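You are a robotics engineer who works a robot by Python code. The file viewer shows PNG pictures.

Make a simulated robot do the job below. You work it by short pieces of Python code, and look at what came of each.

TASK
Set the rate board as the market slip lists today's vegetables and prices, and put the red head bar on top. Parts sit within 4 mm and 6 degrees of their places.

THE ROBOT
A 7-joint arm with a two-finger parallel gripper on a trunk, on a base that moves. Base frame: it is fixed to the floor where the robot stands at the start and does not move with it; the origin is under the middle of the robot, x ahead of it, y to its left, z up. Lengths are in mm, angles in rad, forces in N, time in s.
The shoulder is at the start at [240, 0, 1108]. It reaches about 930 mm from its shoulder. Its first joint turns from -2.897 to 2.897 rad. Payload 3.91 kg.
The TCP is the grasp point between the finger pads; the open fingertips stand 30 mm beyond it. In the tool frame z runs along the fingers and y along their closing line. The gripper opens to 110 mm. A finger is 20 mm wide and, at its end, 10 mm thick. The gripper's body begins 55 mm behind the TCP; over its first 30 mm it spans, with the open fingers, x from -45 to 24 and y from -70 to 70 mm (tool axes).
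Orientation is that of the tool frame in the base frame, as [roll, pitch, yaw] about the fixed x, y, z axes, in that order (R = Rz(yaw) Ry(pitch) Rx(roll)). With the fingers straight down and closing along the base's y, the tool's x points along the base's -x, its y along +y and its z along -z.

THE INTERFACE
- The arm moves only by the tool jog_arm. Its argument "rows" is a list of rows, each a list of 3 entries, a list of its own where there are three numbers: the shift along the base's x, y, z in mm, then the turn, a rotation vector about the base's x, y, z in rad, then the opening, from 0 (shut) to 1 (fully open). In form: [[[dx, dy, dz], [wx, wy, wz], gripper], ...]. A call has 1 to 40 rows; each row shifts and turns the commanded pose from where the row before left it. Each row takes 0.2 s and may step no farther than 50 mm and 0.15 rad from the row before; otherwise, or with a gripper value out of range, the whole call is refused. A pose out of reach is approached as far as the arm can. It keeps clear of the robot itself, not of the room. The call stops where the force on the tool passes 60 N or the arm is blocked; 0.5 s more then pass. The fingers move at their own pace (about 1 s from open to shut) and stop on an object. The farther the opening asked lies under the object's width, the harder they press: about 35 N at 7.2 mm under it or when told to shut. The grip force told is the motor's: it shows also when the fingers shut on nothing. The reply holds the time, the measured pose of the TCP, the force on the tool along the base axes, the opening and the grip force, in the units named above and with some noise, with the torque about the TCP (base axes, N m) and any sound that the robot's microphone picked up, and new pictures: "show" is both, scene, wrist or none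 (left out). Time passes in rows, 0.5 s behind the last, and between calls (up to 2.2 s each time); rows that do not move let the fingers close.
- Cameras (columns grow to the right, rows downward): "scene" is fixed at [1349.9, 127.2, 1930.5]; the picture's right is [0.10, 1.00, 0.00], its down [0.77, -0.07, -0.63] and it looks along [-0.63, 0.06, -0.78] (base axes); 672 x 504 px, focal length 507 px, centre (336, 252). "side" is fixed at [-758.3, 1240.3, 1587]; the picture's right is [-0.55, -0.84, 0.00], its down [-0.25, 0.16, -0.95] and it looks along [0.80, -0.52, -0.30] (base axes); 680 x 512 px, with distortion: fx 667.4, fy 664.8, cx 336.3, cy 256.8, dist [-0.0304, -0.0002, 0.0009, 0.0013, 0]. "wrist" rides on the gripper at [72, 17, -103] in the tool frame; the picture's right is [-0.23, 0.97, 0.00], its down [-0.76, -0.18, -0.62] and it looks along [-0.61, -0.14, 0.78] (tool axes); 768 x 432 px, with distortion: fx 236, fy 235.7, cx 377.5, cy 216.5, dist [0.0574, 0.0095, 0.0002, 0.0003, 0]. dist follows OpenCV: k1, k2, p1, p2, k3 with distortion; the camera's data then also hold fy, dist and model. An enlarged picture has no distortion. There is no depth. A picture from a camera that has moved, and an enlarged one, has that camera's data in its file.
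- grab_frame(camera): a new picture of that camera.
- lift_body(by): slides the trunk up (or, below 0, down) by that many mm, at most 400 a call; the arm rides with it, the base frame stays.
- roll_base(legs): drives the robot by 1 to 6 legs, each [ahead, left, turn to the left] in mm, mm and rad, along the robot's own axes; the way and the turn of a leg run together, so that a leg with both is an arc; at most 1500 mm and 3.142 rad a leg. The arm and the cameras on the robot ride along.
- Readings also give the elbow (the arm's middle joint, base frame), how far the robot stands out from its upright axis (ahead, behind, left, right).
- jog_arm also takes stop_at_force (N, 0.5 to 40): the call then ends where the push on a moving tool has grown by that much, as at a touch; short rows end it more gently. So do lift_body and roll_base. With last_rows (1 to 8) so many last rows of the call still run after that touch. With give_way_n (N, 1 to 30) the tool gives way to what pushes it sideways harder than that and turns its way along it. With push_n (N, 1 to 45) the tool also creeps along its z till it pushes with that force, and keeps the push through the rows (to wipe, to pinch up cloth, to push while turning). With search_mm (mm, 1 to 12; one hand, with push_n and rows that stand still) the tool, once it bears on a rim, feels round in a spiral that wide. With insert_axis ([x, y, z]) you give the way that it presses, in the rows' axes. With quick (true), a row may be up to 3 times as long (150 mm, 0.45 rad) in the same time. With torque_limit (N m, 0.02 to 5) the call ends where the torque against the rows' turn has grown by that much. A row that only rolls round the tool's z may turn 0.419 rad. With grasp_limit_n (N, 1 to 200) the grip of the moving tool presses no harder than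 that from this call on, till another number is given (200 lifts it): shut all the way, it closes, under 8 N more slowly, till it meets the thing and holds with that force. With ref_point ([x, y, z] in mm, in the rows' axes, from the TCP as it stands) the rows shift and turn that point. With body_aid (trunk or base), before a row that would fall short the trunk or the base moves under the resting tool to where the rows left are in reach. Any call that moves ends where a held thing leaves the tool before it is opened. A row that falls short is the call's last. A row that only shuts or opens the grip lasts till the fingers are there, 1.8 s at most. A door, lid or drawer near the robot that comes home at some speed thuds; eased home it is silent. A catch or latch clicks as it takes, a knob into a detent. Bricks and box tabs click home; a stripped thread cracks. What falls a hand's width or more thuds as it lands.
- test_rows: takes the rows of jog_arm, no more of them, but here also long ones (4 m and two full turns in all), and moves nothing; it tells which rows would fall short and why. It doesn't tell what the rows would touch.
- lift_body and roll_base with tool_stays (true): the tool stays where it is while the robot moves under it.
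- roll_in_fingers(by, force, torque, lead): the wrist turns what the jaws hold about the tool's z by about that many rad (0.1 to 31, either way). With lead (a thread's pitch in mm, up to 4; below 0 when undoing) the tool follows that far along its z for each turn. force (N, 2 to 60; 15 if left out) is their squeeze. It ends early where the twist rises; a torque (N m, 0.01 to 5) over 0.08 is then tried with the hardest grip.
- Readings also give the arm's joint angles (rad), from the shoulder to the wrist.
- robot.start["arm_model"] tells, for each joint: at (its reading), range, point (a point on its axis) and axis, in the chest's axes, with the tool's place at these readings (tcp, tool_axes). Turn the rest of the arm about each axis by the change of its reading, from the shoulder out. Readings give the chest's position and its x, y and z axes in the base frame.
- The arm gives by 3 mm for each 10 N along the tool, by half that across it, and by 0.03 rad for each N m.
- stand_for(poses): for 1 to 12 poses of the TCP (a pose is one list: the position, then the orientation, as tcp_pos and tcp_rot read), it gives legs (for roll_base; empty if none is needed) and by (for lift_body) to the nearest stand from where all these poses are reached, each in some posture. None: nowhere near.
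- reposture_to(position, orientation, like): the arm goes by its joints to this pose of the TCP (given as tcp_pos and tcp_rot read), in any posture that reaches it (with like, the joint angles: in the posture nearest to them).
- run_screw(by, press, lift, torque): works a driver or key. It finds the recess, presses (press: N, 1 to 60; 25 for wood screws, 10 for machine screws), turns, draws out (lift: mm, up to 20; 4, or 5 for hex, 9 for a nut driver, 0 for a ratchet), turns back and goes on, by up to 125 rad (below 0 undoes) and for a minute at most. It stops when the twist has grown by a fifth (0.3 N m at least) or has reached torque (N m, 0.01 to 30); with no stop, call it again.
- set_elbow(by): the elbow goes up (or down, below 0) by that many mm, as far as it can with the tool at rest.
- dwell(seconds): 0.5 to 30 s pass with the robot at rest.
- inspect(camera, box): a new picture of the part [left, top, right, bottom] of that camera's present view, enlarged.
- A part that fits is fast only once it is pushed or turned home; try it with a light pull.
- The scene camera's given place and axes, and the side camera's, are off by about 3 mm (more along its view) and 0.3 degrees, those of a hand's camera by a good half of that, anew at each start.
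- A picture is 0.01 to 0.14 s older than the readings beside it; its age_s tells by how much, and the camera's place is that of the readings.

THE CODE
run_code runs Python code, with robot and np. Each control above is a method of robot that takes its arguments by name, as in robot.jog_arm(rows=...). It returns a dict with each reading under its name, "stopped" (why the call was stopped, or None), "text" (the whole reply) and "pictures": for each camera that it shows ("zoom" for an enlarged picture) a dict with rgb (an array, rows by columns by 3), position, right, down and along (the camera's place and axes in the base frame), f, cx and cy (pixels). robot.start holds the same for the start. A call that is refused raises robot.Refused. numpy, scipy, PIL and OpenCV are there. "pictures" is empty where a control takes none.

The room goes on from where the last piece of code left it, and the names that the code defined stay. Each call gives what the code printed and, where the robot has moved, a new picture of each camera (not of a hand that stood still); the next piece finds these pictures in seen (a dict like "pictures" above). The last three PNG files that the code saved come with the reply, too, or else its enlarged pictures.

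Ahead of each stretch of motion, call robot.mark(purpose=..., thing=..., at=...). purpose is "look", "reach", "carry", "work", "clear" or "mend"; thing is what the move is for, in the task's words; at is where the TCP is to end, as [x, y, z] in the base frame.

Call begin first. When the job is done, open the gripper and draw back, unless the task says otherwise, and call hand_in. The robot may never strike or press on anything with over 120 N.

Request:
begin()

```text
The code runs in /workdir/runs/start0.
time_s: 0.0
tcp_pos: [418.3, 238.7, 1258.5]
tcp_rot: [3.141, 0.0, 3.141]
wrist_force: [0.1, -0.2, 0.2]
ft_torque: [-0.02, 0.03, 0.0]
finger_gap: 110.2
gripper_force: 0.1
joint angles: [0.264, 2.051, -0.81, 1.946, -0.777, 1.981, -1.089]
elbow: [545.8, -56.3, 1297.8]
trunk travel left (down, up): [-623.0, 59.0]
robot x, y, heading: [2.1, -0.1, -0.003]
stands out: [622.0, 340.0, 340.0, 340.0]
chest position: [138.7, -0.3, 1108.1]
chest axes: [[1.0, 0.0, 0.0], [0.0, 1.0, 0.0], [0.0, 0.0, 1.0]]
at 0 s; pictures: scene, wrist, side
```

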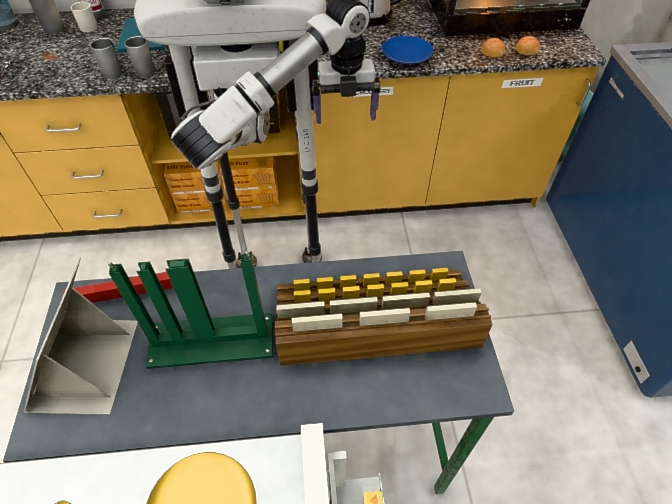

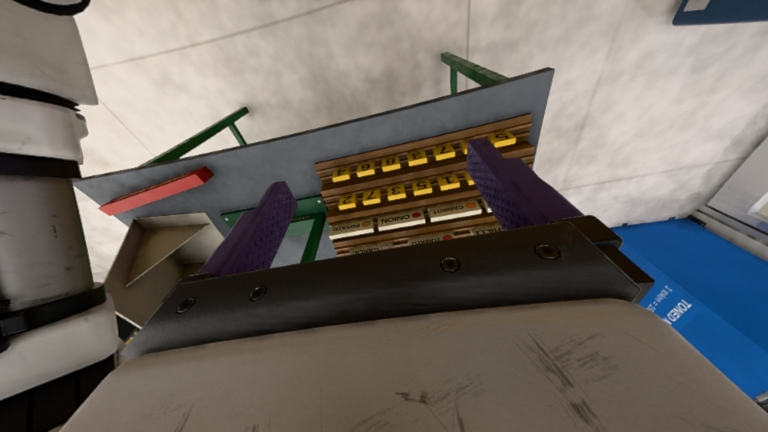

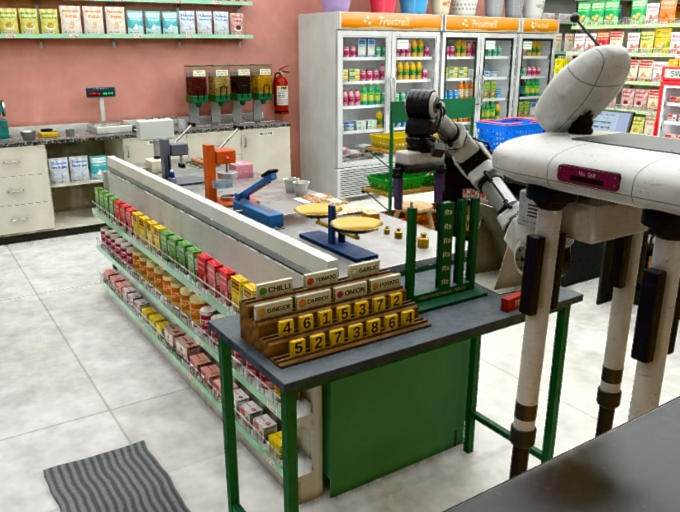

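```python
from PIL import Image
import cv2
print(robot.start.keys())
print(robot.start['arm_model'])
def save(p,name):
    Image.fromarray(p['rgb']).save(name)
def insp(cam,box,name):
    r=robot.inspect(camera=cam,box=box)
    p=r['pictures']['zoom']
    save(p,name)
    return p
z1=insp('side',[230,250,440,380],'z1.png')
z2=insp('side',[390,180,560,330],'z2.png')
z3=insp('scene',[90,230,290,380],'z3.png')
print({k:v for k,v in z1.items() if k!='rgb'}, z1['rgb'].shape)
```

```text
dict_keys(['stopped', 'text', 'time_s', 'tcp_pos', 'tcp_rot', 'wrist_force', 'ft_torque', 'finger_gap', 'gripper_force', 'joint angles', 'elbow', 'trunk travel left (down, up)', 'robot x, y, heading', 'stands out', 'chest position', 'chest axes', 'pictures', 'arm_model'])
{'at': [0.26424, 2.05094, -0.80966, 1.94657, -0.77597, 1.98147, -1.08943], 'range': [[-2.86234, 2.86234], [-1.15192, 2.16421], [-2.56563, 2.56563], [0.03491, 2.56563], [-2.86234, 2.86234], [-2.00713, 2.00713], [-3.00197, 3.00197]], 'point': [[100.0, 0.0, 100.0], [100.0, 0.0, 0.0], [192.5, -25.0, 49.9], [404.0, -55.8, 187.9], [381.7, 40.4, 257.0], [277.8, 239.3, 354.8], [277.8, 239.3, 284.8]], 'axis': [[0.0, 0.0, -1.0], [-0.2612, -0.9653, 0.0], [0.8561, -0.2316, 0.462], [-0.503, -0.5784, 0.6422], [-0.4245, 0.8126, 0.3994], [-0.8863, -0.463, 0.0001], [-0.0002, 0.0001, -1.0]], 'slides': [False, False, False, False, False, False, False], 'tcp': [277.7, 239.3, 149.8], 'tool_axes': [[-1.0, -0.0002, 0.0002], [-0.0002, 1.0, 0.0001], [-0.0002, 0.0001, -1.0]]}
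{'position': array([-758.3, 1240.3, 1587. ]), 'right': array([-0.5487, -0.836 ,  0.    ]), 'down': array([-0.249 ,  0.1634, -0.9546]), 'along': array([ 0.7981, -0.5238, -0.2978]), 'f': 2157.7, 'cx': 344.5, 'cy': 67.3, 'age_s': 0.094} (513, 680, 3)
at 0 s; pictures: z1.png, z2.png, z3.png
```

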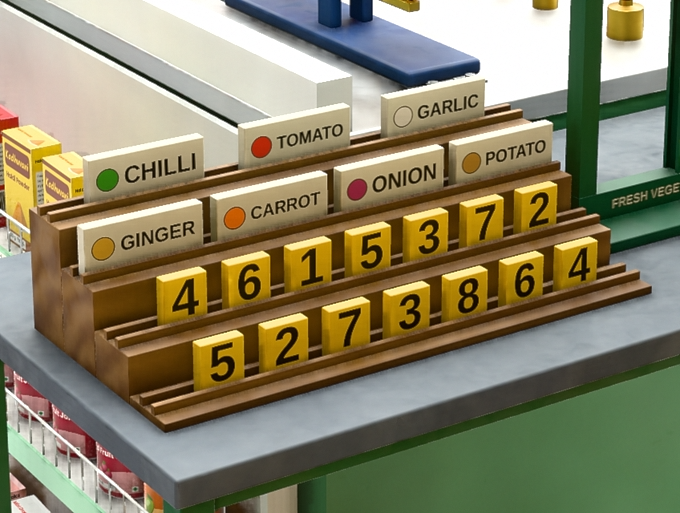

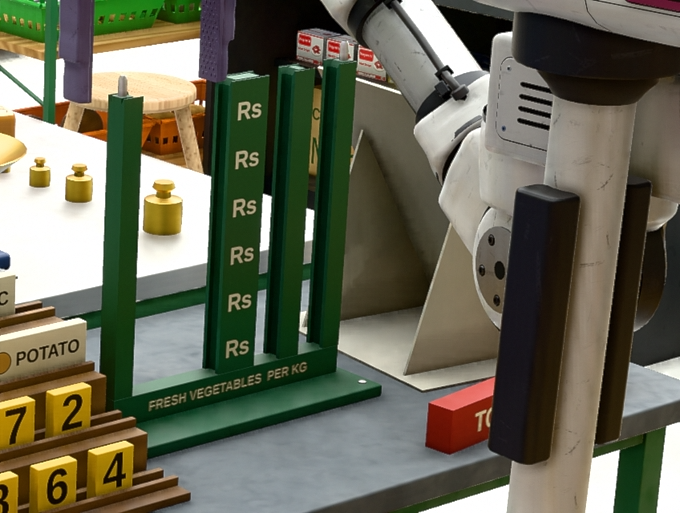

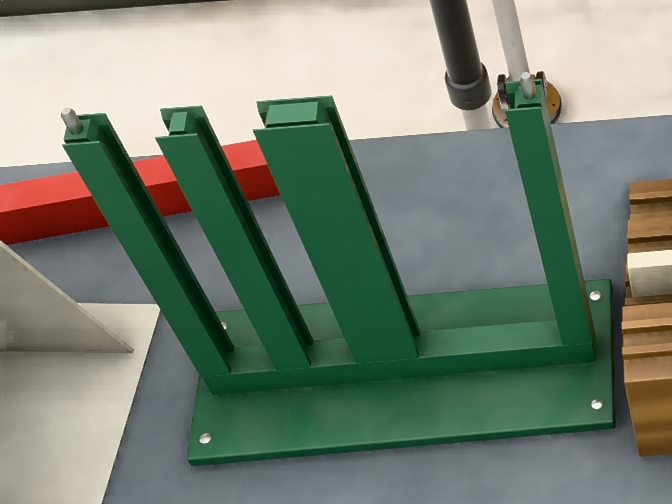

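```python
z4=insp('scene',[10,240,190,430],'z4.png')
z5=insp('scene',[260,240,510,380],'z5.png')
z6=insp('wrist',[80,140,340,340],'z6.png')
for k,p in robot.start['pictures'].items():
    print(k,{a:v for a,v in p.items() if a!='rgb'})
```

```text
scene {'position': array([1349.9,  127.2, 1930.5]), 'right': array([0.0964, 0.9953, 0.    ]), 'down': array([ 0.7742, -0.075 , -0.6285]), 'along': array([-0.6256,  0.0606, -0.7778]), 'f': 506.6, 'cx': 336.0, 'cy': 252.0, 'age_s': 0.054}
wrist {'position': array([ 344.5,  257. , 1361.9]), 'right': array([2.268e-01, 9.740e-01, 8.000e-04]), 'down': array([ 0.7607, -0.1777,  0.6243]), 'along': array([ 0.6082, -0.141 , -0.7812]), 'f': 236.0, 'cx': 377.5, 'cy': 216.5, 'fy': 235.7, 'dist': array([0.0574, 0.0095, 0.0002, 0.0003, 0.    ]), 'model': 'radial', 'age_s': 0.048}
side {'position': array([-758.3, 1240.3, 1587. ]), 'right': array([-0.5487, -0.836 ,  0.    ]), 'down': array([-0.249 ,  0.1634, -0.9546]), 'along': array([ 0.7981, -0.5238, -0.2978]), 'f': 667.4, 'cx': 336.3, 'cy': 256.8, 'fy': 664.8, 'dist': array([-0.0304, -0.0002,  0.0009,  0.0013,  0.    ]), 'model': 'radial', 'age_s': 0.094}
at 0 s; pictures: z4.png, z5.png, z6.png
```

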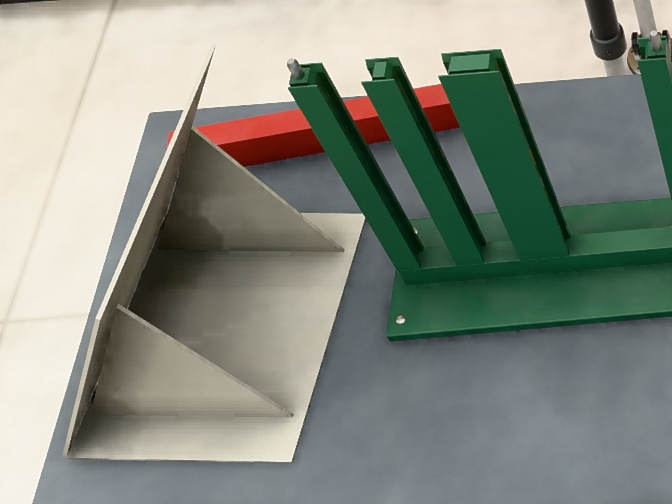

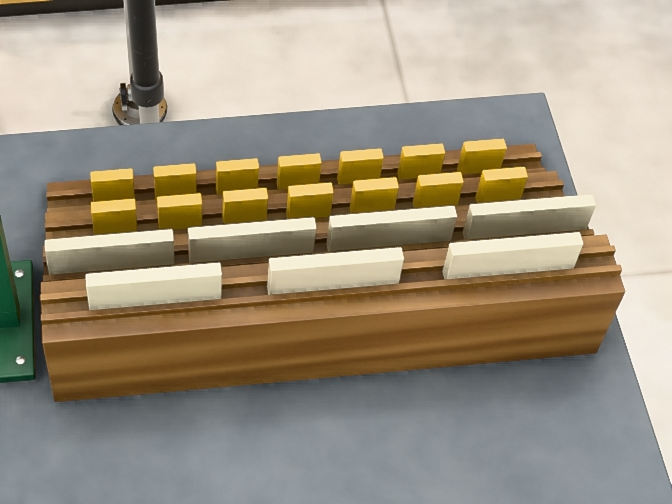

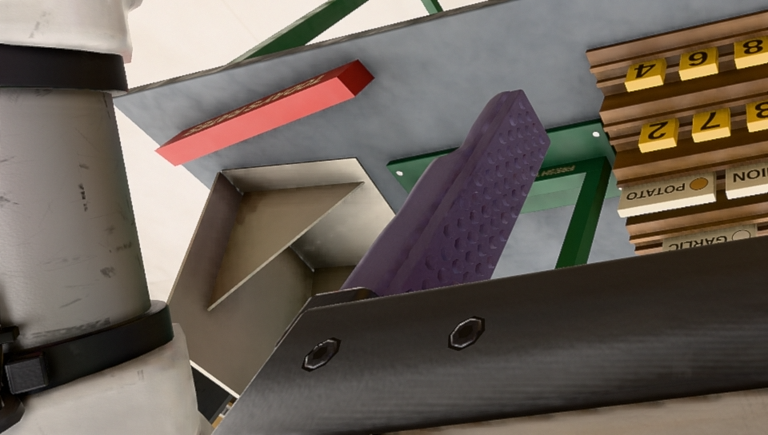

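```python
def ray(p,u,v):
    if 'dist' in p and p.get('dist') is not None:
        K=np.array([[p['f'],0,p['cx']],[0,p.get('fy',p['f']),p['cy']],[0,0,1]])
        xy=cv2.undistortPointsIter(np.array([[[u,v]]],float),K,np.array(p['dist'],float),None,None,(3,100,1e-9))[0,0]
    else:
        xy=[(u-p['cx'])/p['f'],(v-p['cy'])/p.get('fy',p['f'])]
    d=np.array(p['right'])*xy[0]+np.array(p['down'])*xy[1]+np.array(p['along'])
    return np.array(p['position'],float),d/np.linalg.norm(d)
def proj(p,X):
    X=np.atleast_2d(np.array(X,float))-np.array(p['position'])
    c=np.stack([X@p['right'],X@p['down'],X@p['along']],1)
    K=np.array([[p['f'],0,p['cx']],[0,p.get('fy',p['f']),p['cy']],[0,0,1]])
    d=np.array(p['dist'],float) if p.get('dist') is not None else np.zeros(5)
    return cv2.projectPoints(c,np.zeros(3),np.zeros(3),K,d)[0][:,0]
def tri(*obs):
    A=np.zeros((3,3));b=np.zeros(3);rs=[]
    for p,u,v in obs:
        o,d=ray(p,u,v);M=np.eye(3)-np.outer(d,d);A+=M;b+=M@o;rs.append((o,M))
    X=np.linalg.solve(A,b)
    return X.round(1),[round(float(np.linalg.norm(M@(X-o))),1) for o,M in rs]
def onz(p,u,v,z):
    o,d=ray(p,u,v);return (o+d*(z-o[2])/d[2]).round(1)
print('pin L',tri((z2,123,77),(z3,528,75)))
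print('pin R',tri((z2,345,43),(z3,68,111)))
print('bolt',tri((z2,362,381),(z3,222,326),(z6,399,173)))
print('table corner',tri((z1,186,484),(z5,544,93)))
print('base corner',tri((z2,421,389),(z4,364,214),(z6,357,158)))
print('rack corner',tri((z1,651,285),(z5,48,183)))
```

```text
pin L (array([ 713.3,   13.5, 1159.9]), [0.9, 0.9])
pin R (array([ 713.5, -248.8, 1159.1]), [1.2, 1.2])
bolt (array([ 666.4, -252.8,  840.3]), [2.7, 1.1, 2.9])
table corner (array([490.1, 563.7, 826.3]), [3.5, 3.5])
base corner (array([ 638.4, -303.6,  830.2]), [3.0, 2.6, 4.9])
rack corner (array([564.5,  48.9, 836.9]), [0.2, 0.2])
at 0 s; pictures: none, as the robot has not moved
```

```python
for n,(u,v) in dict(b1=(364,214),b2=(292,461),b3=(66,457),g1=(343,250),g2=(293,415),tabc=(150,113),tab2=(33,500)).items():
    print(n,onz(z4,u,v,830))
print('stand top near',tri((z4,214,45),(z6,163,318)))
# tiles
s=robot.start['pictures']['scene']
print('table',onz(s,513,412,830),onz(s,463,252,830),onz(s,4,458,830))
z7=insp('side',[450,170,560,290],'z7.png')
z8=insp('scene',[20,250,110,420],'z8.png')
z9=insp('wrist',[300,100,560,270],'z9.png')
```

```text
b1 [ 637.8 -306.5  830. ]
b2 [ 876.  -330.8  830. ]
b3 [ 854.3 -520.   830. ]
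g1 [ 675.4 -320.1  830. ]
g2 [ 835.  -337.2  830. ]
tabc [ 497.3 -537.8  830. ]
tab2 [ 889.  -536.6  830. ]
stand top near (array([ 626.1, -351.2, 1072.9]), [5.1, 5.1])
table [958.3 560.8 830. ] [498.9 566.  830. ] [ 951.6 -535.4  830. ]
at 0 s; pictures: z7.png, z8.png, z9.png
```

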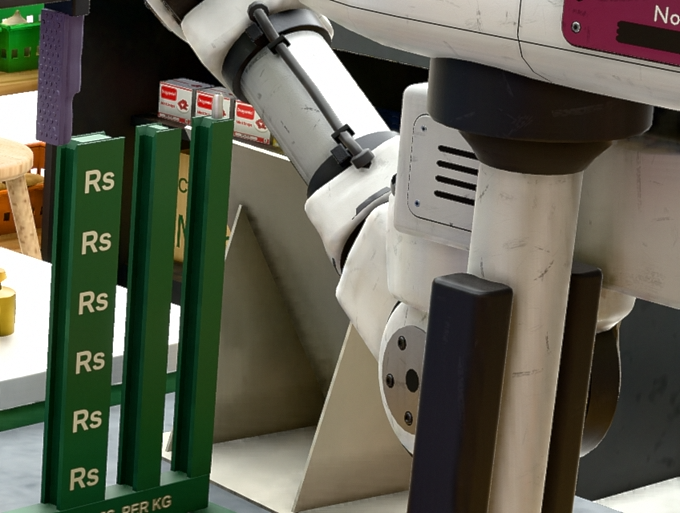

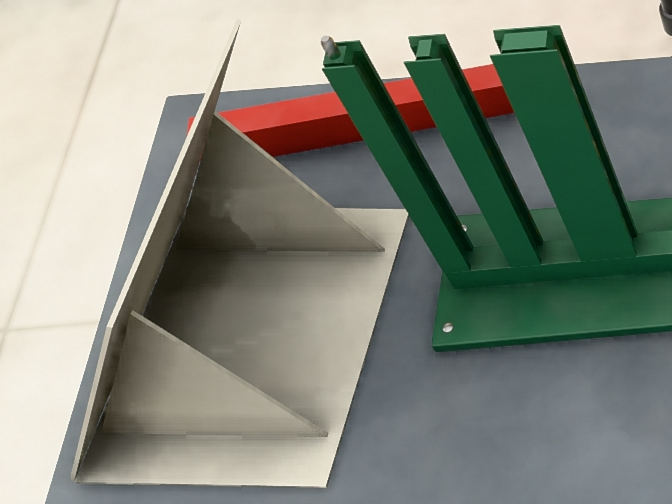

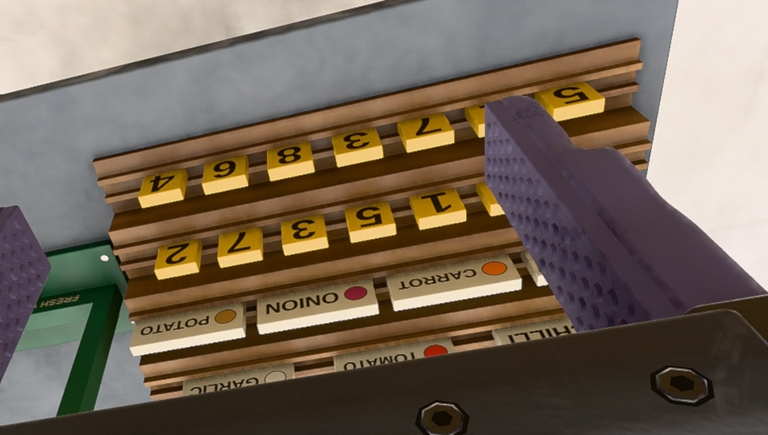

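```python
from scipy.spatial.transform import Rotation as Rot
def onplane(p,u,v,P0,n):
    o,d=ray(p,u,v);n=np.array(n,float);return (o+d*((np.array(P0)-o)@n)/(d@n)).round(1)
b1=np.array([637.8,-306.5,830]);b2=np.array([876,-330.8,830]);b3=np.array([854.3,-520,830]);e=(b2-b1)/np.linalg.norm(b2-b1)
t1=onplane(z8,238,21,b1,e);t2=onplane(z8,108,328,b2,e);print(t1,t2)
b4=b3-(b2-b1)
st=robot.start
def Rm(r): return Rot.from_euler('xyz',r).as_matrix()
R0=Rm(st['tcp_rot']);w=st['pictures']['wrist']
camT=dict(position=R0.T@(w['position']-np.array(st['tcp_pos'])),right=R0.T@w['right'],down=R0.T@w['down'],along=R0.T@w['along'])
print(camT)
def wcam(P,R):
    q={k:v for k,v in w.items() if k!='rgb'}
    q['position']=np.array(P)+R@camT['position']
    for k in('right','down','along'):q[k]=R@camT[k]
    return q
Rdown=np.diag([-1.,1,-1])
def Ryaw(a): return Rot.from_euler('z',a).as_matrix()@Rdown
for P,a in [((600,-520,1240),np.pi/2),((620,-450,1250),np.pi/2),((560,-450,1250),np.pi/2),((560,-500,1250),np.pi/4),((560,-520,1250),0)]:
    q=wcam(P,Ryaw(a));print(P,a,proj(q,[t1,t2,b3,b4]).round().tolist())
    n=np.cross(t2-t1,b4-t1);n/=np.linalg.norm(n);c=(t1+t2+b3+b4)/4;v=q['position']-c;print(' n',n.round(2),np.degrees(np.arccos(abs(n@v)/np.linalg.norm(v))))
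    print(robot.test_rows(rows=[[list(np.array(P)-st['tcp_pos']),[0,0,a],1]])['text'])
```

```text
[ 633.5 -348.4 1087.7] [ 871.3 -376.8 1085. ]
{'position': array([  73.8108326 ,   18.31753613, -103.3891622 ]), 'right': array([-2.26222716e-01,  9.74134546e-01, -2.22675737e-04]), 'down': array([-0.76080518, -0.17687911, -0.62440494]), 'along': array([-0.60828346, -0.14110248,  0.78111651])}
(600, -520, 1240) 1.5707963267948966 [[381.0, 240.0], [227.0, 252.0], [253.0, 108.0], [372.0, 93.0]]
 n [ 0.1   0.86 -0.5 ] 39.587152119104836
would fall short: row 1 (row 1: the arm would meet the robot's body; short by 480.0 mm and 0.977 rad; another posture of the arm reaches the last pose; with body_aid the robot looks for a place from which the rows are in reach)
(620, -450, 1250) 1.5707963267948966 [[384.0, 197.0], [212.0, 211.0], [242.0, 63.0], [373.0, 45.0]]
 n [ 0.1   0.86 -0.5 ] 47.99261394635043
would fall short: row 1 (row 1: the arm would meet the robot's body; short by 418.0 mm and 0.908 rad; another posture of the arm reaches the last pose; with body_aid the robot looks for a place from which the rows are in reach)
(560, -450, 1250) 1.5707963267948966 [[342.0, 205.0], [172.0, 218.0], [212.0, 70.0], [341.0, 54.0]]
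 n [ 0.1   0.86 -0.5 ] 49.64789465210806
would fall short: row 1 (row 1: the arm would meet the robot's body; short by 420.0 mm and 0.942 rad; another posture of the arm reaches the last pose; with body_aid the robot looks for a place from which the rows are in reach)
(560, -500, 1250) 0.7853981633974483 [[439.0, 220.0], [346.0, 293.0], [309.0, 185.0], [364.0, 105.0]]
 n [ 0.1   0.86 -0.5 ] 49.47708196756485
would fall short: row 1 (row 1: the arm would meet the robot's body; short by 471.0 mm and 0.489 rad; another posture of the arm reaches the last pose; with body_aid the robot looks for a place from which the rows are in reach)
(560, -520, 1250) 0 [[539.0, 145.0], [495.0, 275.0], [402.0, 200.0], [395.0, 104.0]]
 n [ 0.1   0.86 -0.5 ] 54.090864978276244
would fall short: row 1 (row 1: the arm would meet the robot's body; short by 490.0 mm and 0.0 rad; another posture of the arm reaches the last pose; with body_aid the robot looks for a place from which the rows are in reach)
at 0 s; pictures: scene, wrist, side
```

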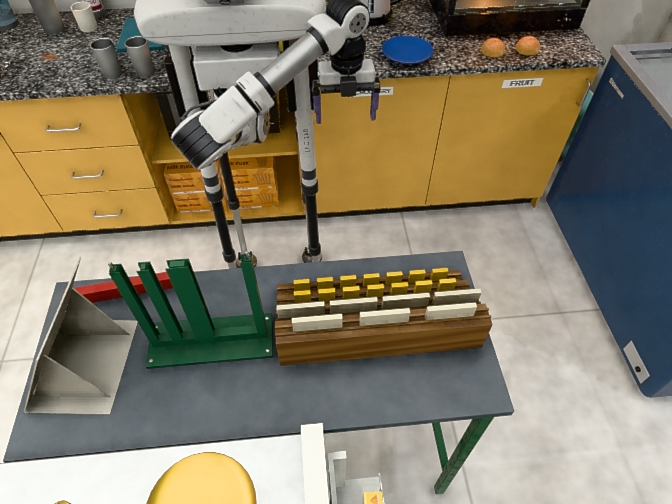

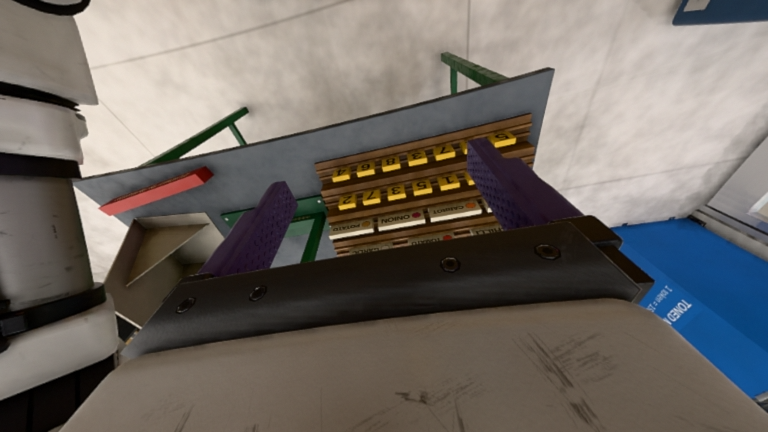

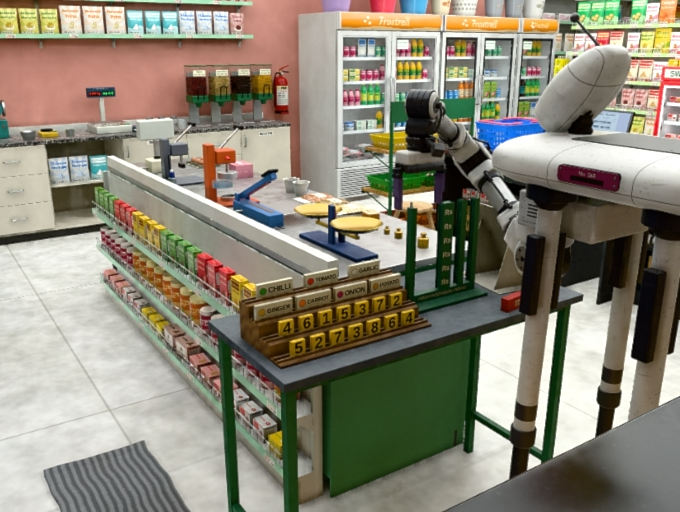

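```python
am=st['arm_model']
def FK(q,chest=(138.7,-0.3,1108.1)):
    R=np.eye(3);t=np.zeros(3);pts=[]
    for i in range(7):
        p=np.array(am['point'][i]);a=np.array(am['axis'][i]);a=a/np.linalg.norm(a)
        pts.append(R@p+t)
        Ri=Rot.from_rotvec(a*(q[i]-am['at'][i])).as_matrix()
        t=R@(p-Ri@p)+t;R=R@Ri
    pts.append(R@np.array(am['tcp'])+t)
    return np.array(pts)+np.array(chest),R@np.array(am['tool_axes']).T
print(FK(st['joint angles'])[0].round())
def testway(P0,a0,way):
    rows=[];P=np.array(P0,float);a=a0
    for Q,b in way:
        rows.append([list(map(float,np.array(Q)-P)),[0,0,float(b-a)],0.4]);P=np.array(Q,float);a=b
    r=robot.test_rows(rows=rows);return r
h=np.pi/2
r=testway(st['tcp_pos'],0,[((600,100,1260),h*.3),((660,-150,1260),h*.6),((620,-480,1250),h)]);print(r)
for sg in (1,-1):
  print(sg,testway(st['tcp_pos'],0,[((600,100,1260),sg*h*.3),((660,-150,1260),sg*h*.6),((620,-480,1250),sg*h),((690,-150,1260),sg*h),((690,150,1250),sg*h),((690,150,950),sg*h),((690,150,1250),sg*h),((713,-50,1250),sg*h),((713,-50,1150),sg*h),((713,-50,1250),sg*h),((650,150,1250),sg*h),((590,110,900),sg*h),((590,450,900),sg*h),((740,450,1000),sg*h),((690,150,1250),sg*h),((713,-220,1250),sg*h),((600,-350,1250),sg*h),((550,-350,880),sg*h)])['text'])
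```

```text
[[ 239.   -0. 1208.]
 [ 239.   -0. 1108.]
 [ 331.  -25. 1158.]
 [ 543.  -56. 1296.]
 [ 520.   40. 1365.]
 [ 417.  239. 1463.]
 [ 417.  239. 1393.]
 [ 417.  239. 1258.]]
{'stopped': None, 'text': 'would fall short: row 2, 3 (row 2: joint 6, 7 at its end (1 is at the shoulder); short by 111.0 mm and 0.209 rad; another posture of the arm reaches the last pose; with body_aid the robot looks for a place from which the rows are in reach)', 'would fall short': 'row 2, 3 (row 2: joint 6, 7 at its end (1 is at the shoulder); short by 111.0 mm and 0.209 rad; another posture of the arm reaches the last pose; with body_aid the robot looks for a place from which the rows are in reach)', 'pictures': {}}
Traceback (most recent call last):
  File "code6", line 21, in <module>
    print(sg,testway(st['tcp_pos'],0,[((600,100,1260),sg*h*.3),((660,-150,1260),sg*h*.6),((620,-480,1250),sg*h),((690,-150,1260),sg*h),((690,150,1250),sg*h),((690,150,950),sg*h),((690,150,1250),sg*h),((713,-50,1250),sg*h),((713,-50,1150),sg*h),((713,-50,1250),sg*h),((650,150,1250),sg*h),((590,110,900),sg*h),((590,450,900),sg*h),((740,450,1000),sg*h),((690,150,1250),sg*h),((713,-220,1250),sg*h),((600,-350,1250),sg*h),((550,-350,880),sg*h)])['text'])
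             ~~~~~~~^^^^^^^^^^^^^^^^^^^^^^^^^^^^^^^^^^^^^^^^^^^^^^^^^^^^^^^^^^^^^^^^^^^^^^^^^^^^^^^^^^^^^^^^^^^^^^^^^^^^^^^^^^^^^^^^^^^^^^^^^^^^^^^^^^^^^^^^^^^^^^^^^^^^^^^^^^^^^^^^^^^^^^^^^^^^^^^^^^^^^^^^^^^^^^^^^^^^^^^^^^^^^^^^^^^^^^^^^^^^^^^^^^^^^^^^^^^^^^^^^^^^^^^^^^^^^^^^^^^^^^^^^^^^^^^^^^^^^^^^^^^^^^^^^^^^^^^^^^^^^^^^^^^^^^^^^^^^^^^^^^^^^^^^^^^^^^^^^^^^^^^^^^^^^^^^^^^^^^^^^^^^^^^^^^^^^^^^^^^^^^^^^^^^^^^^^^^^^^^^^^^^^^^^^^^^^^^^^^^^^^^
  File "code6", line 17, in testway
    r=robot.test_rows(rows=rows);return r
Refused: row 16 goes too far
at 0 s; pictures: scene, wrist, side
```

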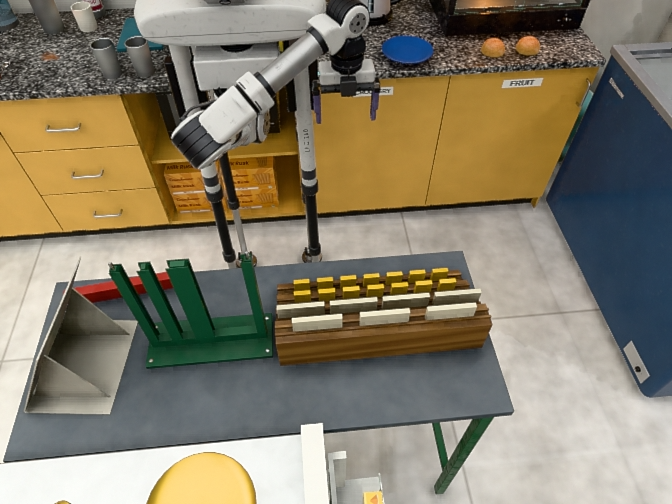

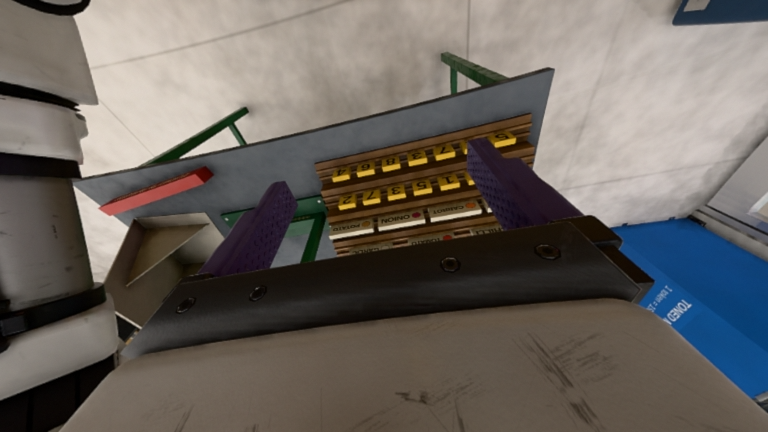

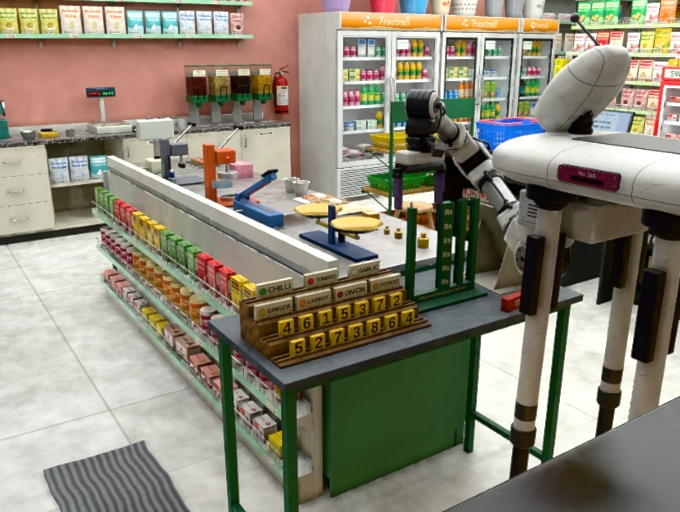

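```python
def T(way,P0=None,a0=0):
    try: return testway(st['tcp_pos'] if P0 is None else P0,a0,way)['text']
    except robot.Refused as e: return 'REF '+str(e)
for z in (1260,1230):
  for a in (0,-0.4,0.4,0.8):
    print(z,a,T([((580,100,z),a*.3),((630,-150,z),a*.6),((580,-540,z),a)]))
for sg in(1,-1):
    print(sg,T([((600,200,1200),sg*h*.5),((690,150,950),sg*h),((690,100,1230),sg*h),((713,-50,1230),sg*h),((713,-220,1230),sg*h),((713,-220,1120),sg*h),((713,-220,1230),sg*h),((550,-350,1230),sg*h),((550,-350,880),sg*h)]))
```

```text
1260 0 would fall short: row 2, 3 (row 2: the arm would meet the robot's body; short by 29.0 mm and 0.0 rad; the last pose is in reach with the trunk moved by 50.0 mm; with body_aid the robot looks for a place from which the rows are in reach)
1260 -0.4 would fall short: row 2, 3 (row 2: the arm would meet the robot's body; short by 29.0 mm and 0.017 rad; the last pose is in reach with the trunk moved by 50.0 mm; with body_aid the robot looks for a place from which the rows are in reach)
1260 0.4 would fall short: row 2, 3 (row 2: the arm would meet the robot's body; short by 29.0 mm and 0.017 rad; the last pose is in reach with the trunk moved by 50.0 mm; with body_aid the robot looks for a place from which the rows are in reach)
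1260 0.8 would fall short: row 2, 3 (row 2: the arm would meet the robot's body; short by 29.0 mm and 0.035 rad; the last pose is in reach with the trunk moved by 50.0 mm; with body_aid the robot looks for a place from which the rows are in reach)
1230 0 would fall short: row 3 (row 3: the arm would meet the robot's body; short by 307.0 mm and 0.0 rad; another posture of the arm reaches the last pose; with body_aid the robot looks for a place from which the rows are in reach)
1230 -0.4 would fall short: row 3 (row 3: the arm would meet the robot's body; short by 307.0 mm and 0.122 rad; another posture of the arm reaches the last pose; with body_aid the robot looks for a place from which the rows are in reach)
1230 0.4 would fall short: row 3 (row 3: joint 6, 7 at its end (1 is at the shoulder); short by 320.0 mm and 0.14 rad; another posture of the arm reaches the last pose; with body_aid the robot looks for a place from which the rows are in reach)
1230 0.8 would fall short: row 3 (row 3: joint 6, 7 at its end (1 is at the shoulder); short by 393.0 mm and 0.314 rad; another posture of the arm reaches the last pose; with body_aid the robot looks for a place from which the rows are in reach)
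1 would fall short: row 2, 3, 4, 5, 6, 7, 8, 9 (row 2: joint 6, 7 at its end (1 is at the shoulder); short by 99.0 mm and 0.297 rad; another posture of the arm reaches the last pose; with body_aid the robot looks for a place from which the rows are in reach)
-1 would fall short: row 8 (row 8: the arm would meet the robot's body; short by 114.0 mm and 0.0 rad; another posture of the arm reaches the last pose; with body_aid the robot looks for a place from which the rows are in reach)
at 0 s; pictures: scene, wrist, side
```

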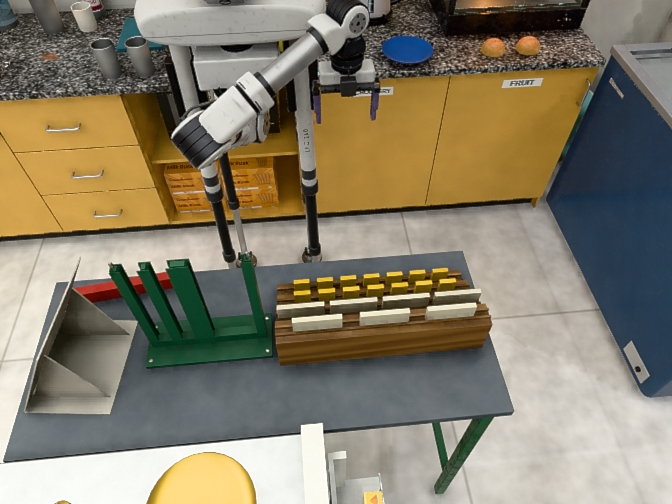

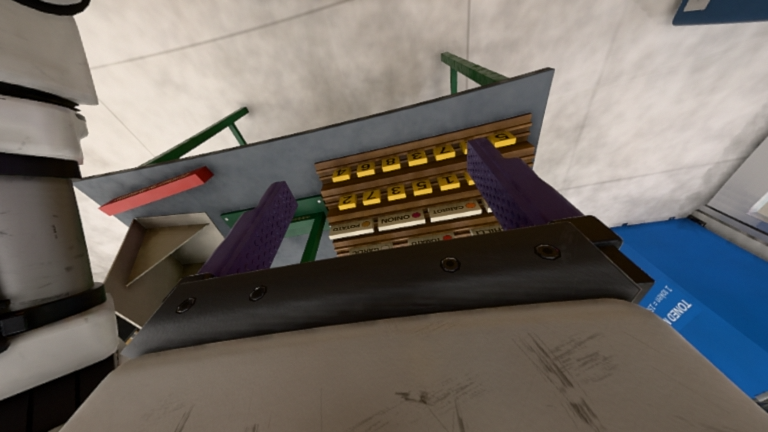

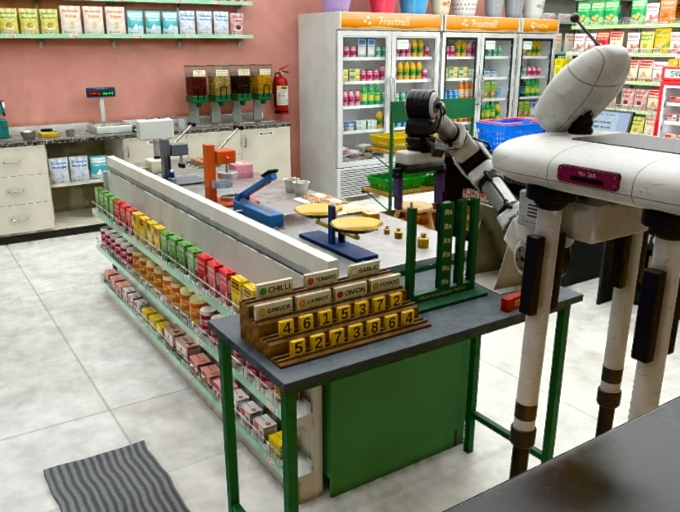

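```python
for z in (1240,1185):
  for xm in (700,760):
    for end in [(720,-520),(650,-560)]:
      for a in (0,-0.7):
        print(z,xm,end,a,T([((620,130,z),a*.3),((xm,-50,z),a*.5),((xm,-300,z),a*.8),((*end,z),a)])[:150])
print(robot.stand_for(poses=[[600,-560,1230,np.pi,0,np.pi]])['text'])
```

```text
1240 700 (720, -520) 0 would fall short: row 3, 4 (row 3: joint 6, 7 at its end (1 is at the shoulder); short by 19.0 mm and 0.0 rad; no clear posture reaches the last pose 
1240 700 (720, -520) -0.7 would fall short: row 4 (row 4: joint 6, 7 at its end (1 is at the shoulder); short by 94.0 mm and 0.052 rad; no clear posture reaches the last pose f
1240 700 (650, -560) 0 would fall short: row 3, 4 (row 3: joint 6, 7 at its end (1 is at the shoulder); short by 19.0 mm and 0.0 rad; no clear posture reaches the last pose 
1240 700 (650, -560) -0.7 would fall short: row 4 (row 4: joint 6, 7 at its end (1 is at the shoulder); short by 105.0 mm and 0.052 rad; no clear posture reaches the last pose 
1240 760 (720, -520) 0 would fall short: row 3, 4 (row 3: joint 6, 7 at its end (1 is at the shoulder); short by 55.0 mm and 0.0 rad; no clear posture reaches the last pose 
1240 760 (720, -520) -0.7 would fall short: row 4 (row 4: joint 6, 7 at its end (1 is at the shoulder); short by 123.0 mm and 0.07 rad; no clear posture reaches the last pose f
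1240 760 (650, -560) 0 would fall short: row 3, 4 (row 3: joint 6, 7 at its end (1 is at the shoulder); short by 55.0 mm and 0.0 rad; no clear posture reaches the last pose 
1240 760 (650, -560) -0.7 would fall short: row 4 (row 4: joint 6, 7 at its end (1 is at the shoulder); short by 139.0 mm and 0.07 rad; no clear posture reaches the last pose f
1185 700 (720, -520) 0 would fall short: row 4 (row 4: joint 6, 7 at its end (1 is at the shoulder); short by 213.0 mm and 0.0 rad; no clear posture reaches the last pose fr
1185 700 (720, -520) -0.7 would fall short: row 4 (row 4: joint 6, 7 at its end (1 is at the shoulder); short by 60.0 mm and 0.052 rad; no clear posture reaches the last pose f
1185 700 (650, -560) 0 would fall short: row 4 (row 4: joint 6, 7 at its end (1 is at the shoulder); short by 256.0 mm and 0.0 rad; no clear posture reaches the last pose fr
1185 700 (650, -560) -0.7 would fall short: row 4 (row 4: joint 6, 7 at its end (1 is at the shoulder); short by 67.0 mm and 0.035 rad; no clear posture reaches the last pose f
1185 760 (720, -520) 0 would fall short: row 3, 4 (row 3: joint 6, 7 at its end (1 is at the shoulder); short by 26.0 mm and 0.0 rad; no clear posture reaches the last pose 
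1185 760 (720, -520) -0.7 would fall short: row 4 (row 4: joint 6, 7 at its end (1 is at the shoulder); short by 79.0 mm and 0.052 rad; no clear posture reaches the last pose f
1185 760 (650, -560) 0 would fall short: row 3, 4 (row 3: joint 6, 7 at its end (1 is at the shoulder); short by 26.0 mm and 0.0 rad; no clear posture reaches the last pose 
1185 760 (650, -560) -0.7 would fall short: row 4 (row 4: joint 6, 7 at its end (1 is at the shoulder); short by 83.0 mm and 0.035 rad; no clear posture reaches the last pose f
legs: [[150.0, -150.0, 0.0]]
by: 0.0
at 0 s; pictures: scene, wrist, side
```

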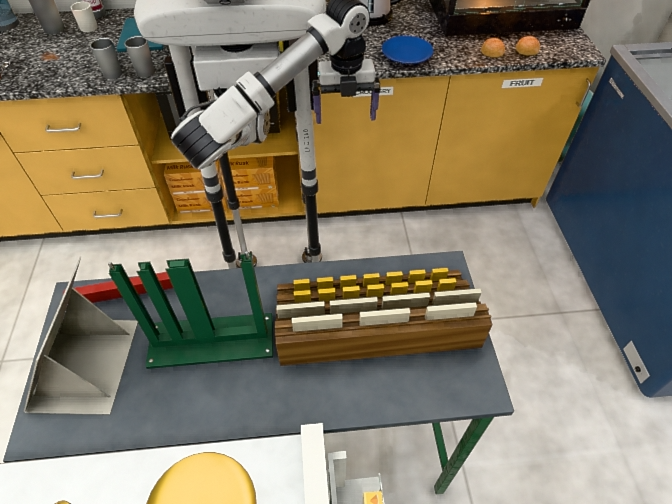

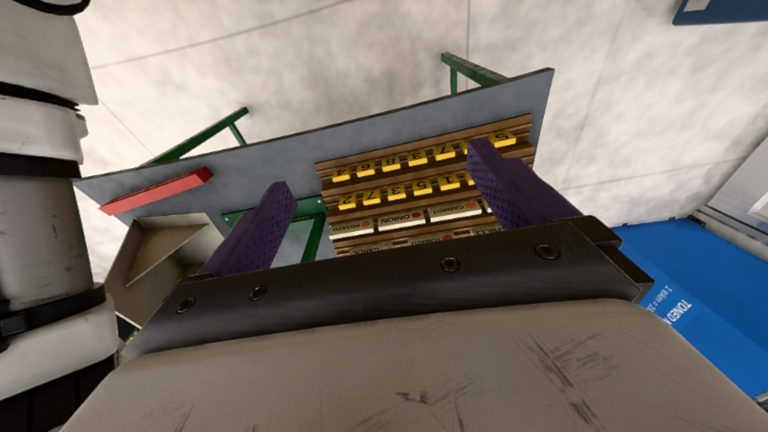

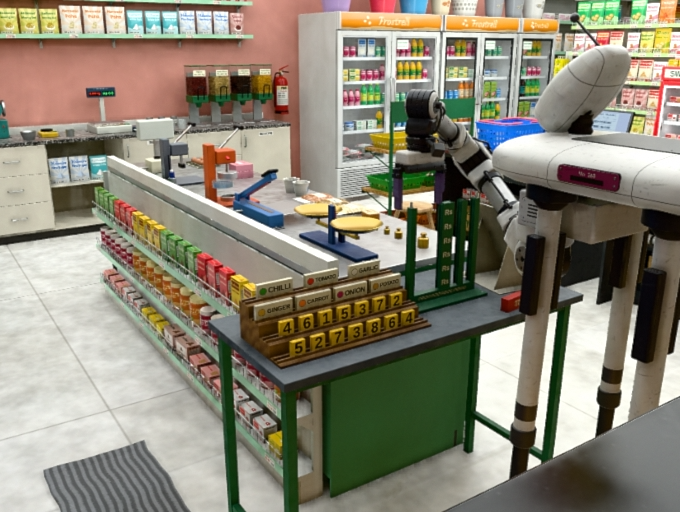

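```python
for z,z2_ in ((1230,1150),(1180,1130),(1150,1080)):
    for end in [(560,-520),(500,-560)]:
      for a in (0,-0.5):
        print(z,z2_,end,a,T([((580,130,z+20),a*.3-.2),((650,-50,z),a*.5-.3),((650,-250,z),a*.8-.3),((600,-400,z2_),a),((*end,z2_),a)])[:190])
```

```text
1230 1150 (560, -520) 0 would fall short: row 4, 5 (row 4: joint 6, 7 at its end (1 is at the shoulder); short by 46.0 mm and 0.087 rad; another posture of the arm reaches the last pose; with body_aid the robot loo
1230 1150 (560, -520) -0.5 would fall short: row 5 (row 5: joint 6, 7 at its end (1 is at the shoulder); short by 23.0 mm and 0.0 rad; another posture of the arm reaches the last pose; with body_aid the robot looks fo
1230 1150 (500, -560) 0 would fall short: row 4, 5 (row 4: joint 6, 7 at its end (1 is at the shoulder); short by 46.0 mm and 0.087 rad; another posture of the arm reaches the last pose; with body_aid the robot loo
1230 1150 (500, -560) -0.5 would fall short: row 5 (row 5: joint 6, 7 at its end (1 is at the shoulder); short by 71.0 mm and 0.0 rad; another posture of the arm reaches the last pose; with body_aid the robot looks fo
1180 1130 (560, -520) 0 would fall short: row 4, 5 (row 4: joint 6, 7 at its end (1 is at the shoulder); short by 41.0 mm and 0.07 rad; another posture of the arm reaches the last pose; with body_aid the robot look
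1180 1130 (560, -520) -0.5 would fall short: row 5 (row 5: joint 6, 7 at its end (1 is at the shoulder); short by 16.0 mm and 0.0 rad; another posture of the arm reaches the last pose; with body_aid the robot looks fo
1180 1130 (500, -560) 0 would fall short: row 4, 5 (row 4: joint 6, 7 at its end (1 is at the shoulder); short by 41.0 mm and 0.07 rad; another posture of the arm reaches the last pose; with body_aid the robot look
1180 1130 (500, -560) -0.5 would fall short: row 5 (row 5: joint 6, 7 at its end (1 is at the shoulder); short by 65.0 mm and 0.0 rad; another posture of the arm reaches the last pose; with body_aid the robot looks fo
1150 1080 (560, -520) 0 would fall short: row 4, 5 (row 4: joint 6, 7 at its end (1 is at the shoulder); short by 36.0 mm and 0.07 rad; another posture of the arm reaches the last pose; with body_aid the robot look
1150 1080 (560, -520) -0.5 would fall short: row 5 (row 5: joint 7 at its end (1 is at the shoulder); short by 7.0 mm and 0.0 rad; another posture of the arm reaches the last pose; with body_aid the robot looks for a 
1150 1080 (500, -560) 0 would fall short: row 4, 5 (row 4: joint 6, 7 at its end (1 is at the shoulder); short by 36.0 mm and 0.07 rad; another posture of the arm reaches the last pose; with body_aid the robot look
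1150 1080 (500, -560) -0.5 would fall short: row 5 (row 5: joint 6, 7 at its end (1 is at the shoulder); short by 54.0 mm and 0.0 rad; another posture of the arm reaches the last pose; with body_aid the robot looks fo
at 0 s; pictures: scene, wrist, side
```

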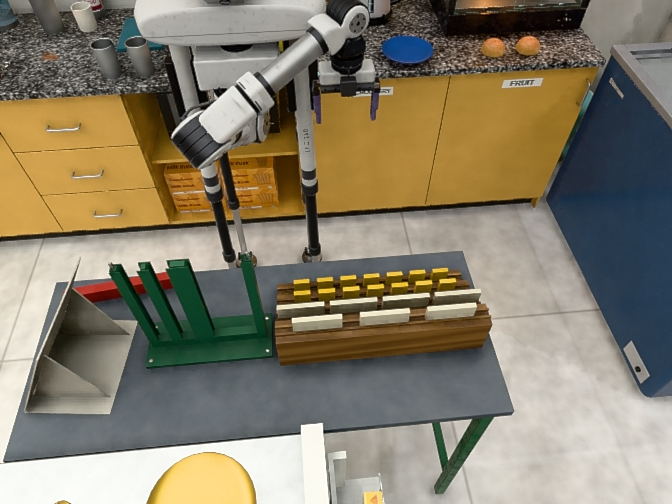

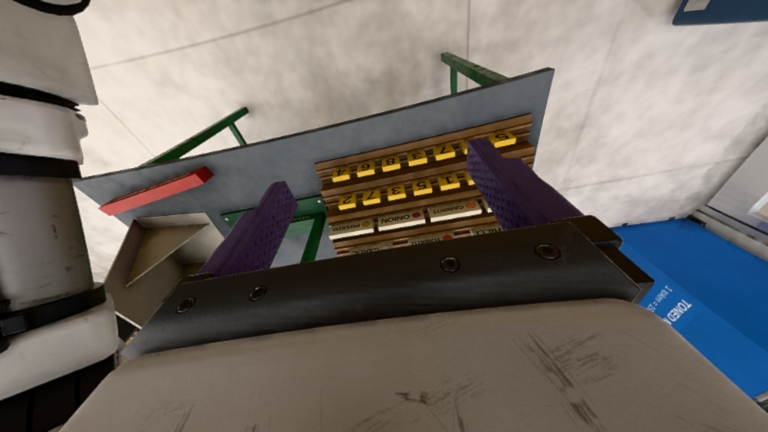

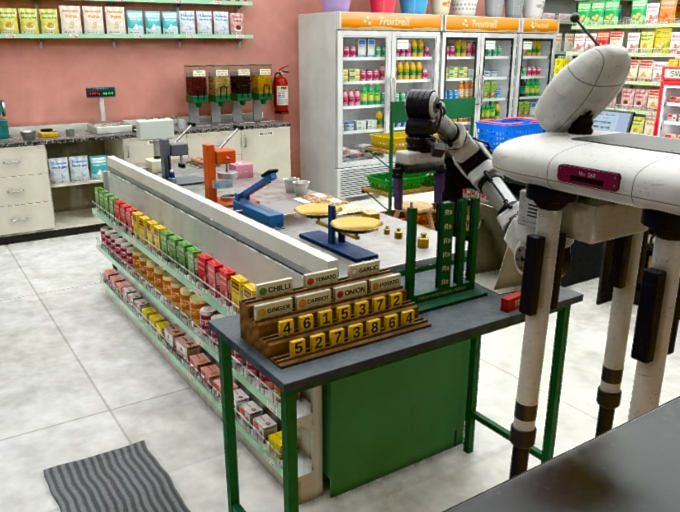

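```python
Z={}
def iz(cam,box,name):
    p=insp(cam,[int(round(b)) for b in box],name+'.png');p['cam']=cam;Z[name]=p;return p
for i,(u,v) in enumerate([(305,135),(305,190),(415,115),(415,180),(95,160)]):
    iz('wrist',[u,v,u+128,v+72],f'w0_{i}')
for P,a,tilt in [((560,-580,1200),-0.85,0),((560,-560,1200),-0.8,0.2),((560,-600,1170),-0.85,0.0),((560,-550,1180),-0.8,0.3)]:
    R=Rot.from_rotvec([tilt*.7,-tilt*.7,0]).as_matrix()@Ryaw(a)
    q=wcam(P,R);print(P,a,tilt,q['position'].round(),proj(q,[t1,t2,b3,b4]).round().tolist())
    v=q['position']-c;print('  angle',np.degrees(np.arccos(abs(n@v)/np.linalg.norm(v))))
    way=[((580,130,1220),-.5),((650,-50,1195),-.8),((650,-250,1195),-.85),((620,-420,1180),-.85)]
    rows=[];P0=np.array(st['tcp_pos']);a0=0
    for Q,b in way:
        rows.append([list(map(float,np.array(Q)-P0)),[0,0,float(b-a0)],0.4]);P0=np.array(Q,float);a0=b
    rows.append([list(map(float,np.array(P)-[0,0,55]-P0)),list(Rot.from_matrix(R@Ryaw(a0).T).as_rotvec()),0.4])
    print('  ',robot.test_rows(rows=rows)['text'][:200])
iz('scene',[100,235,212,319],'sb1');iz('scene',[190,235,302,319],'sb2');iz('side',[395,180,508,265],'db1')
```

```text
(560, -580, 1200) -0.85 0 [ 525. -512. 1303.] [[1003.0, -532.0], [970.0, 53.0], [525.0, 129.0], [433.0, 44.0]]
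  angle 51.312342460040696
   every row is in reach
(560, -560, 1200) -0.8 0.2 [ 507. -509. 1305.] [[637.0, -148.0], [693.0, 112.0], [466.0, 147.0], [382.0, 74.0]]
  angle 52.50615023073827
   every row is in reach
(560, -600, 1170) -0.85 0.0 [ 525. -532. 1273.] [[2271.0, -1881.0], [1270.0, -11.0], [544.0, 125.0], [445.0, 30.0]]
  angle 48.50609563341108
   would fall short: row 5 (row 5: joint 7 at its end (1 is at the shoulder); short by 12.0 mm and 0.0 rad; another posture of the arm reaches the last pose; with body_aid the robot looks for a place fro
(560, -550, 1180) -0.8 0.3 [ 500. -506. 1285.] [[598.0, -110.0], [654.0, 122.0], [447.0, 156.0], [361.0, 87.0]]
  angle 53.21488022472197
   every row is in reach
at 0 s; pictures: scene, wrist, side, sb1.png, sb2.png, db1.png
```

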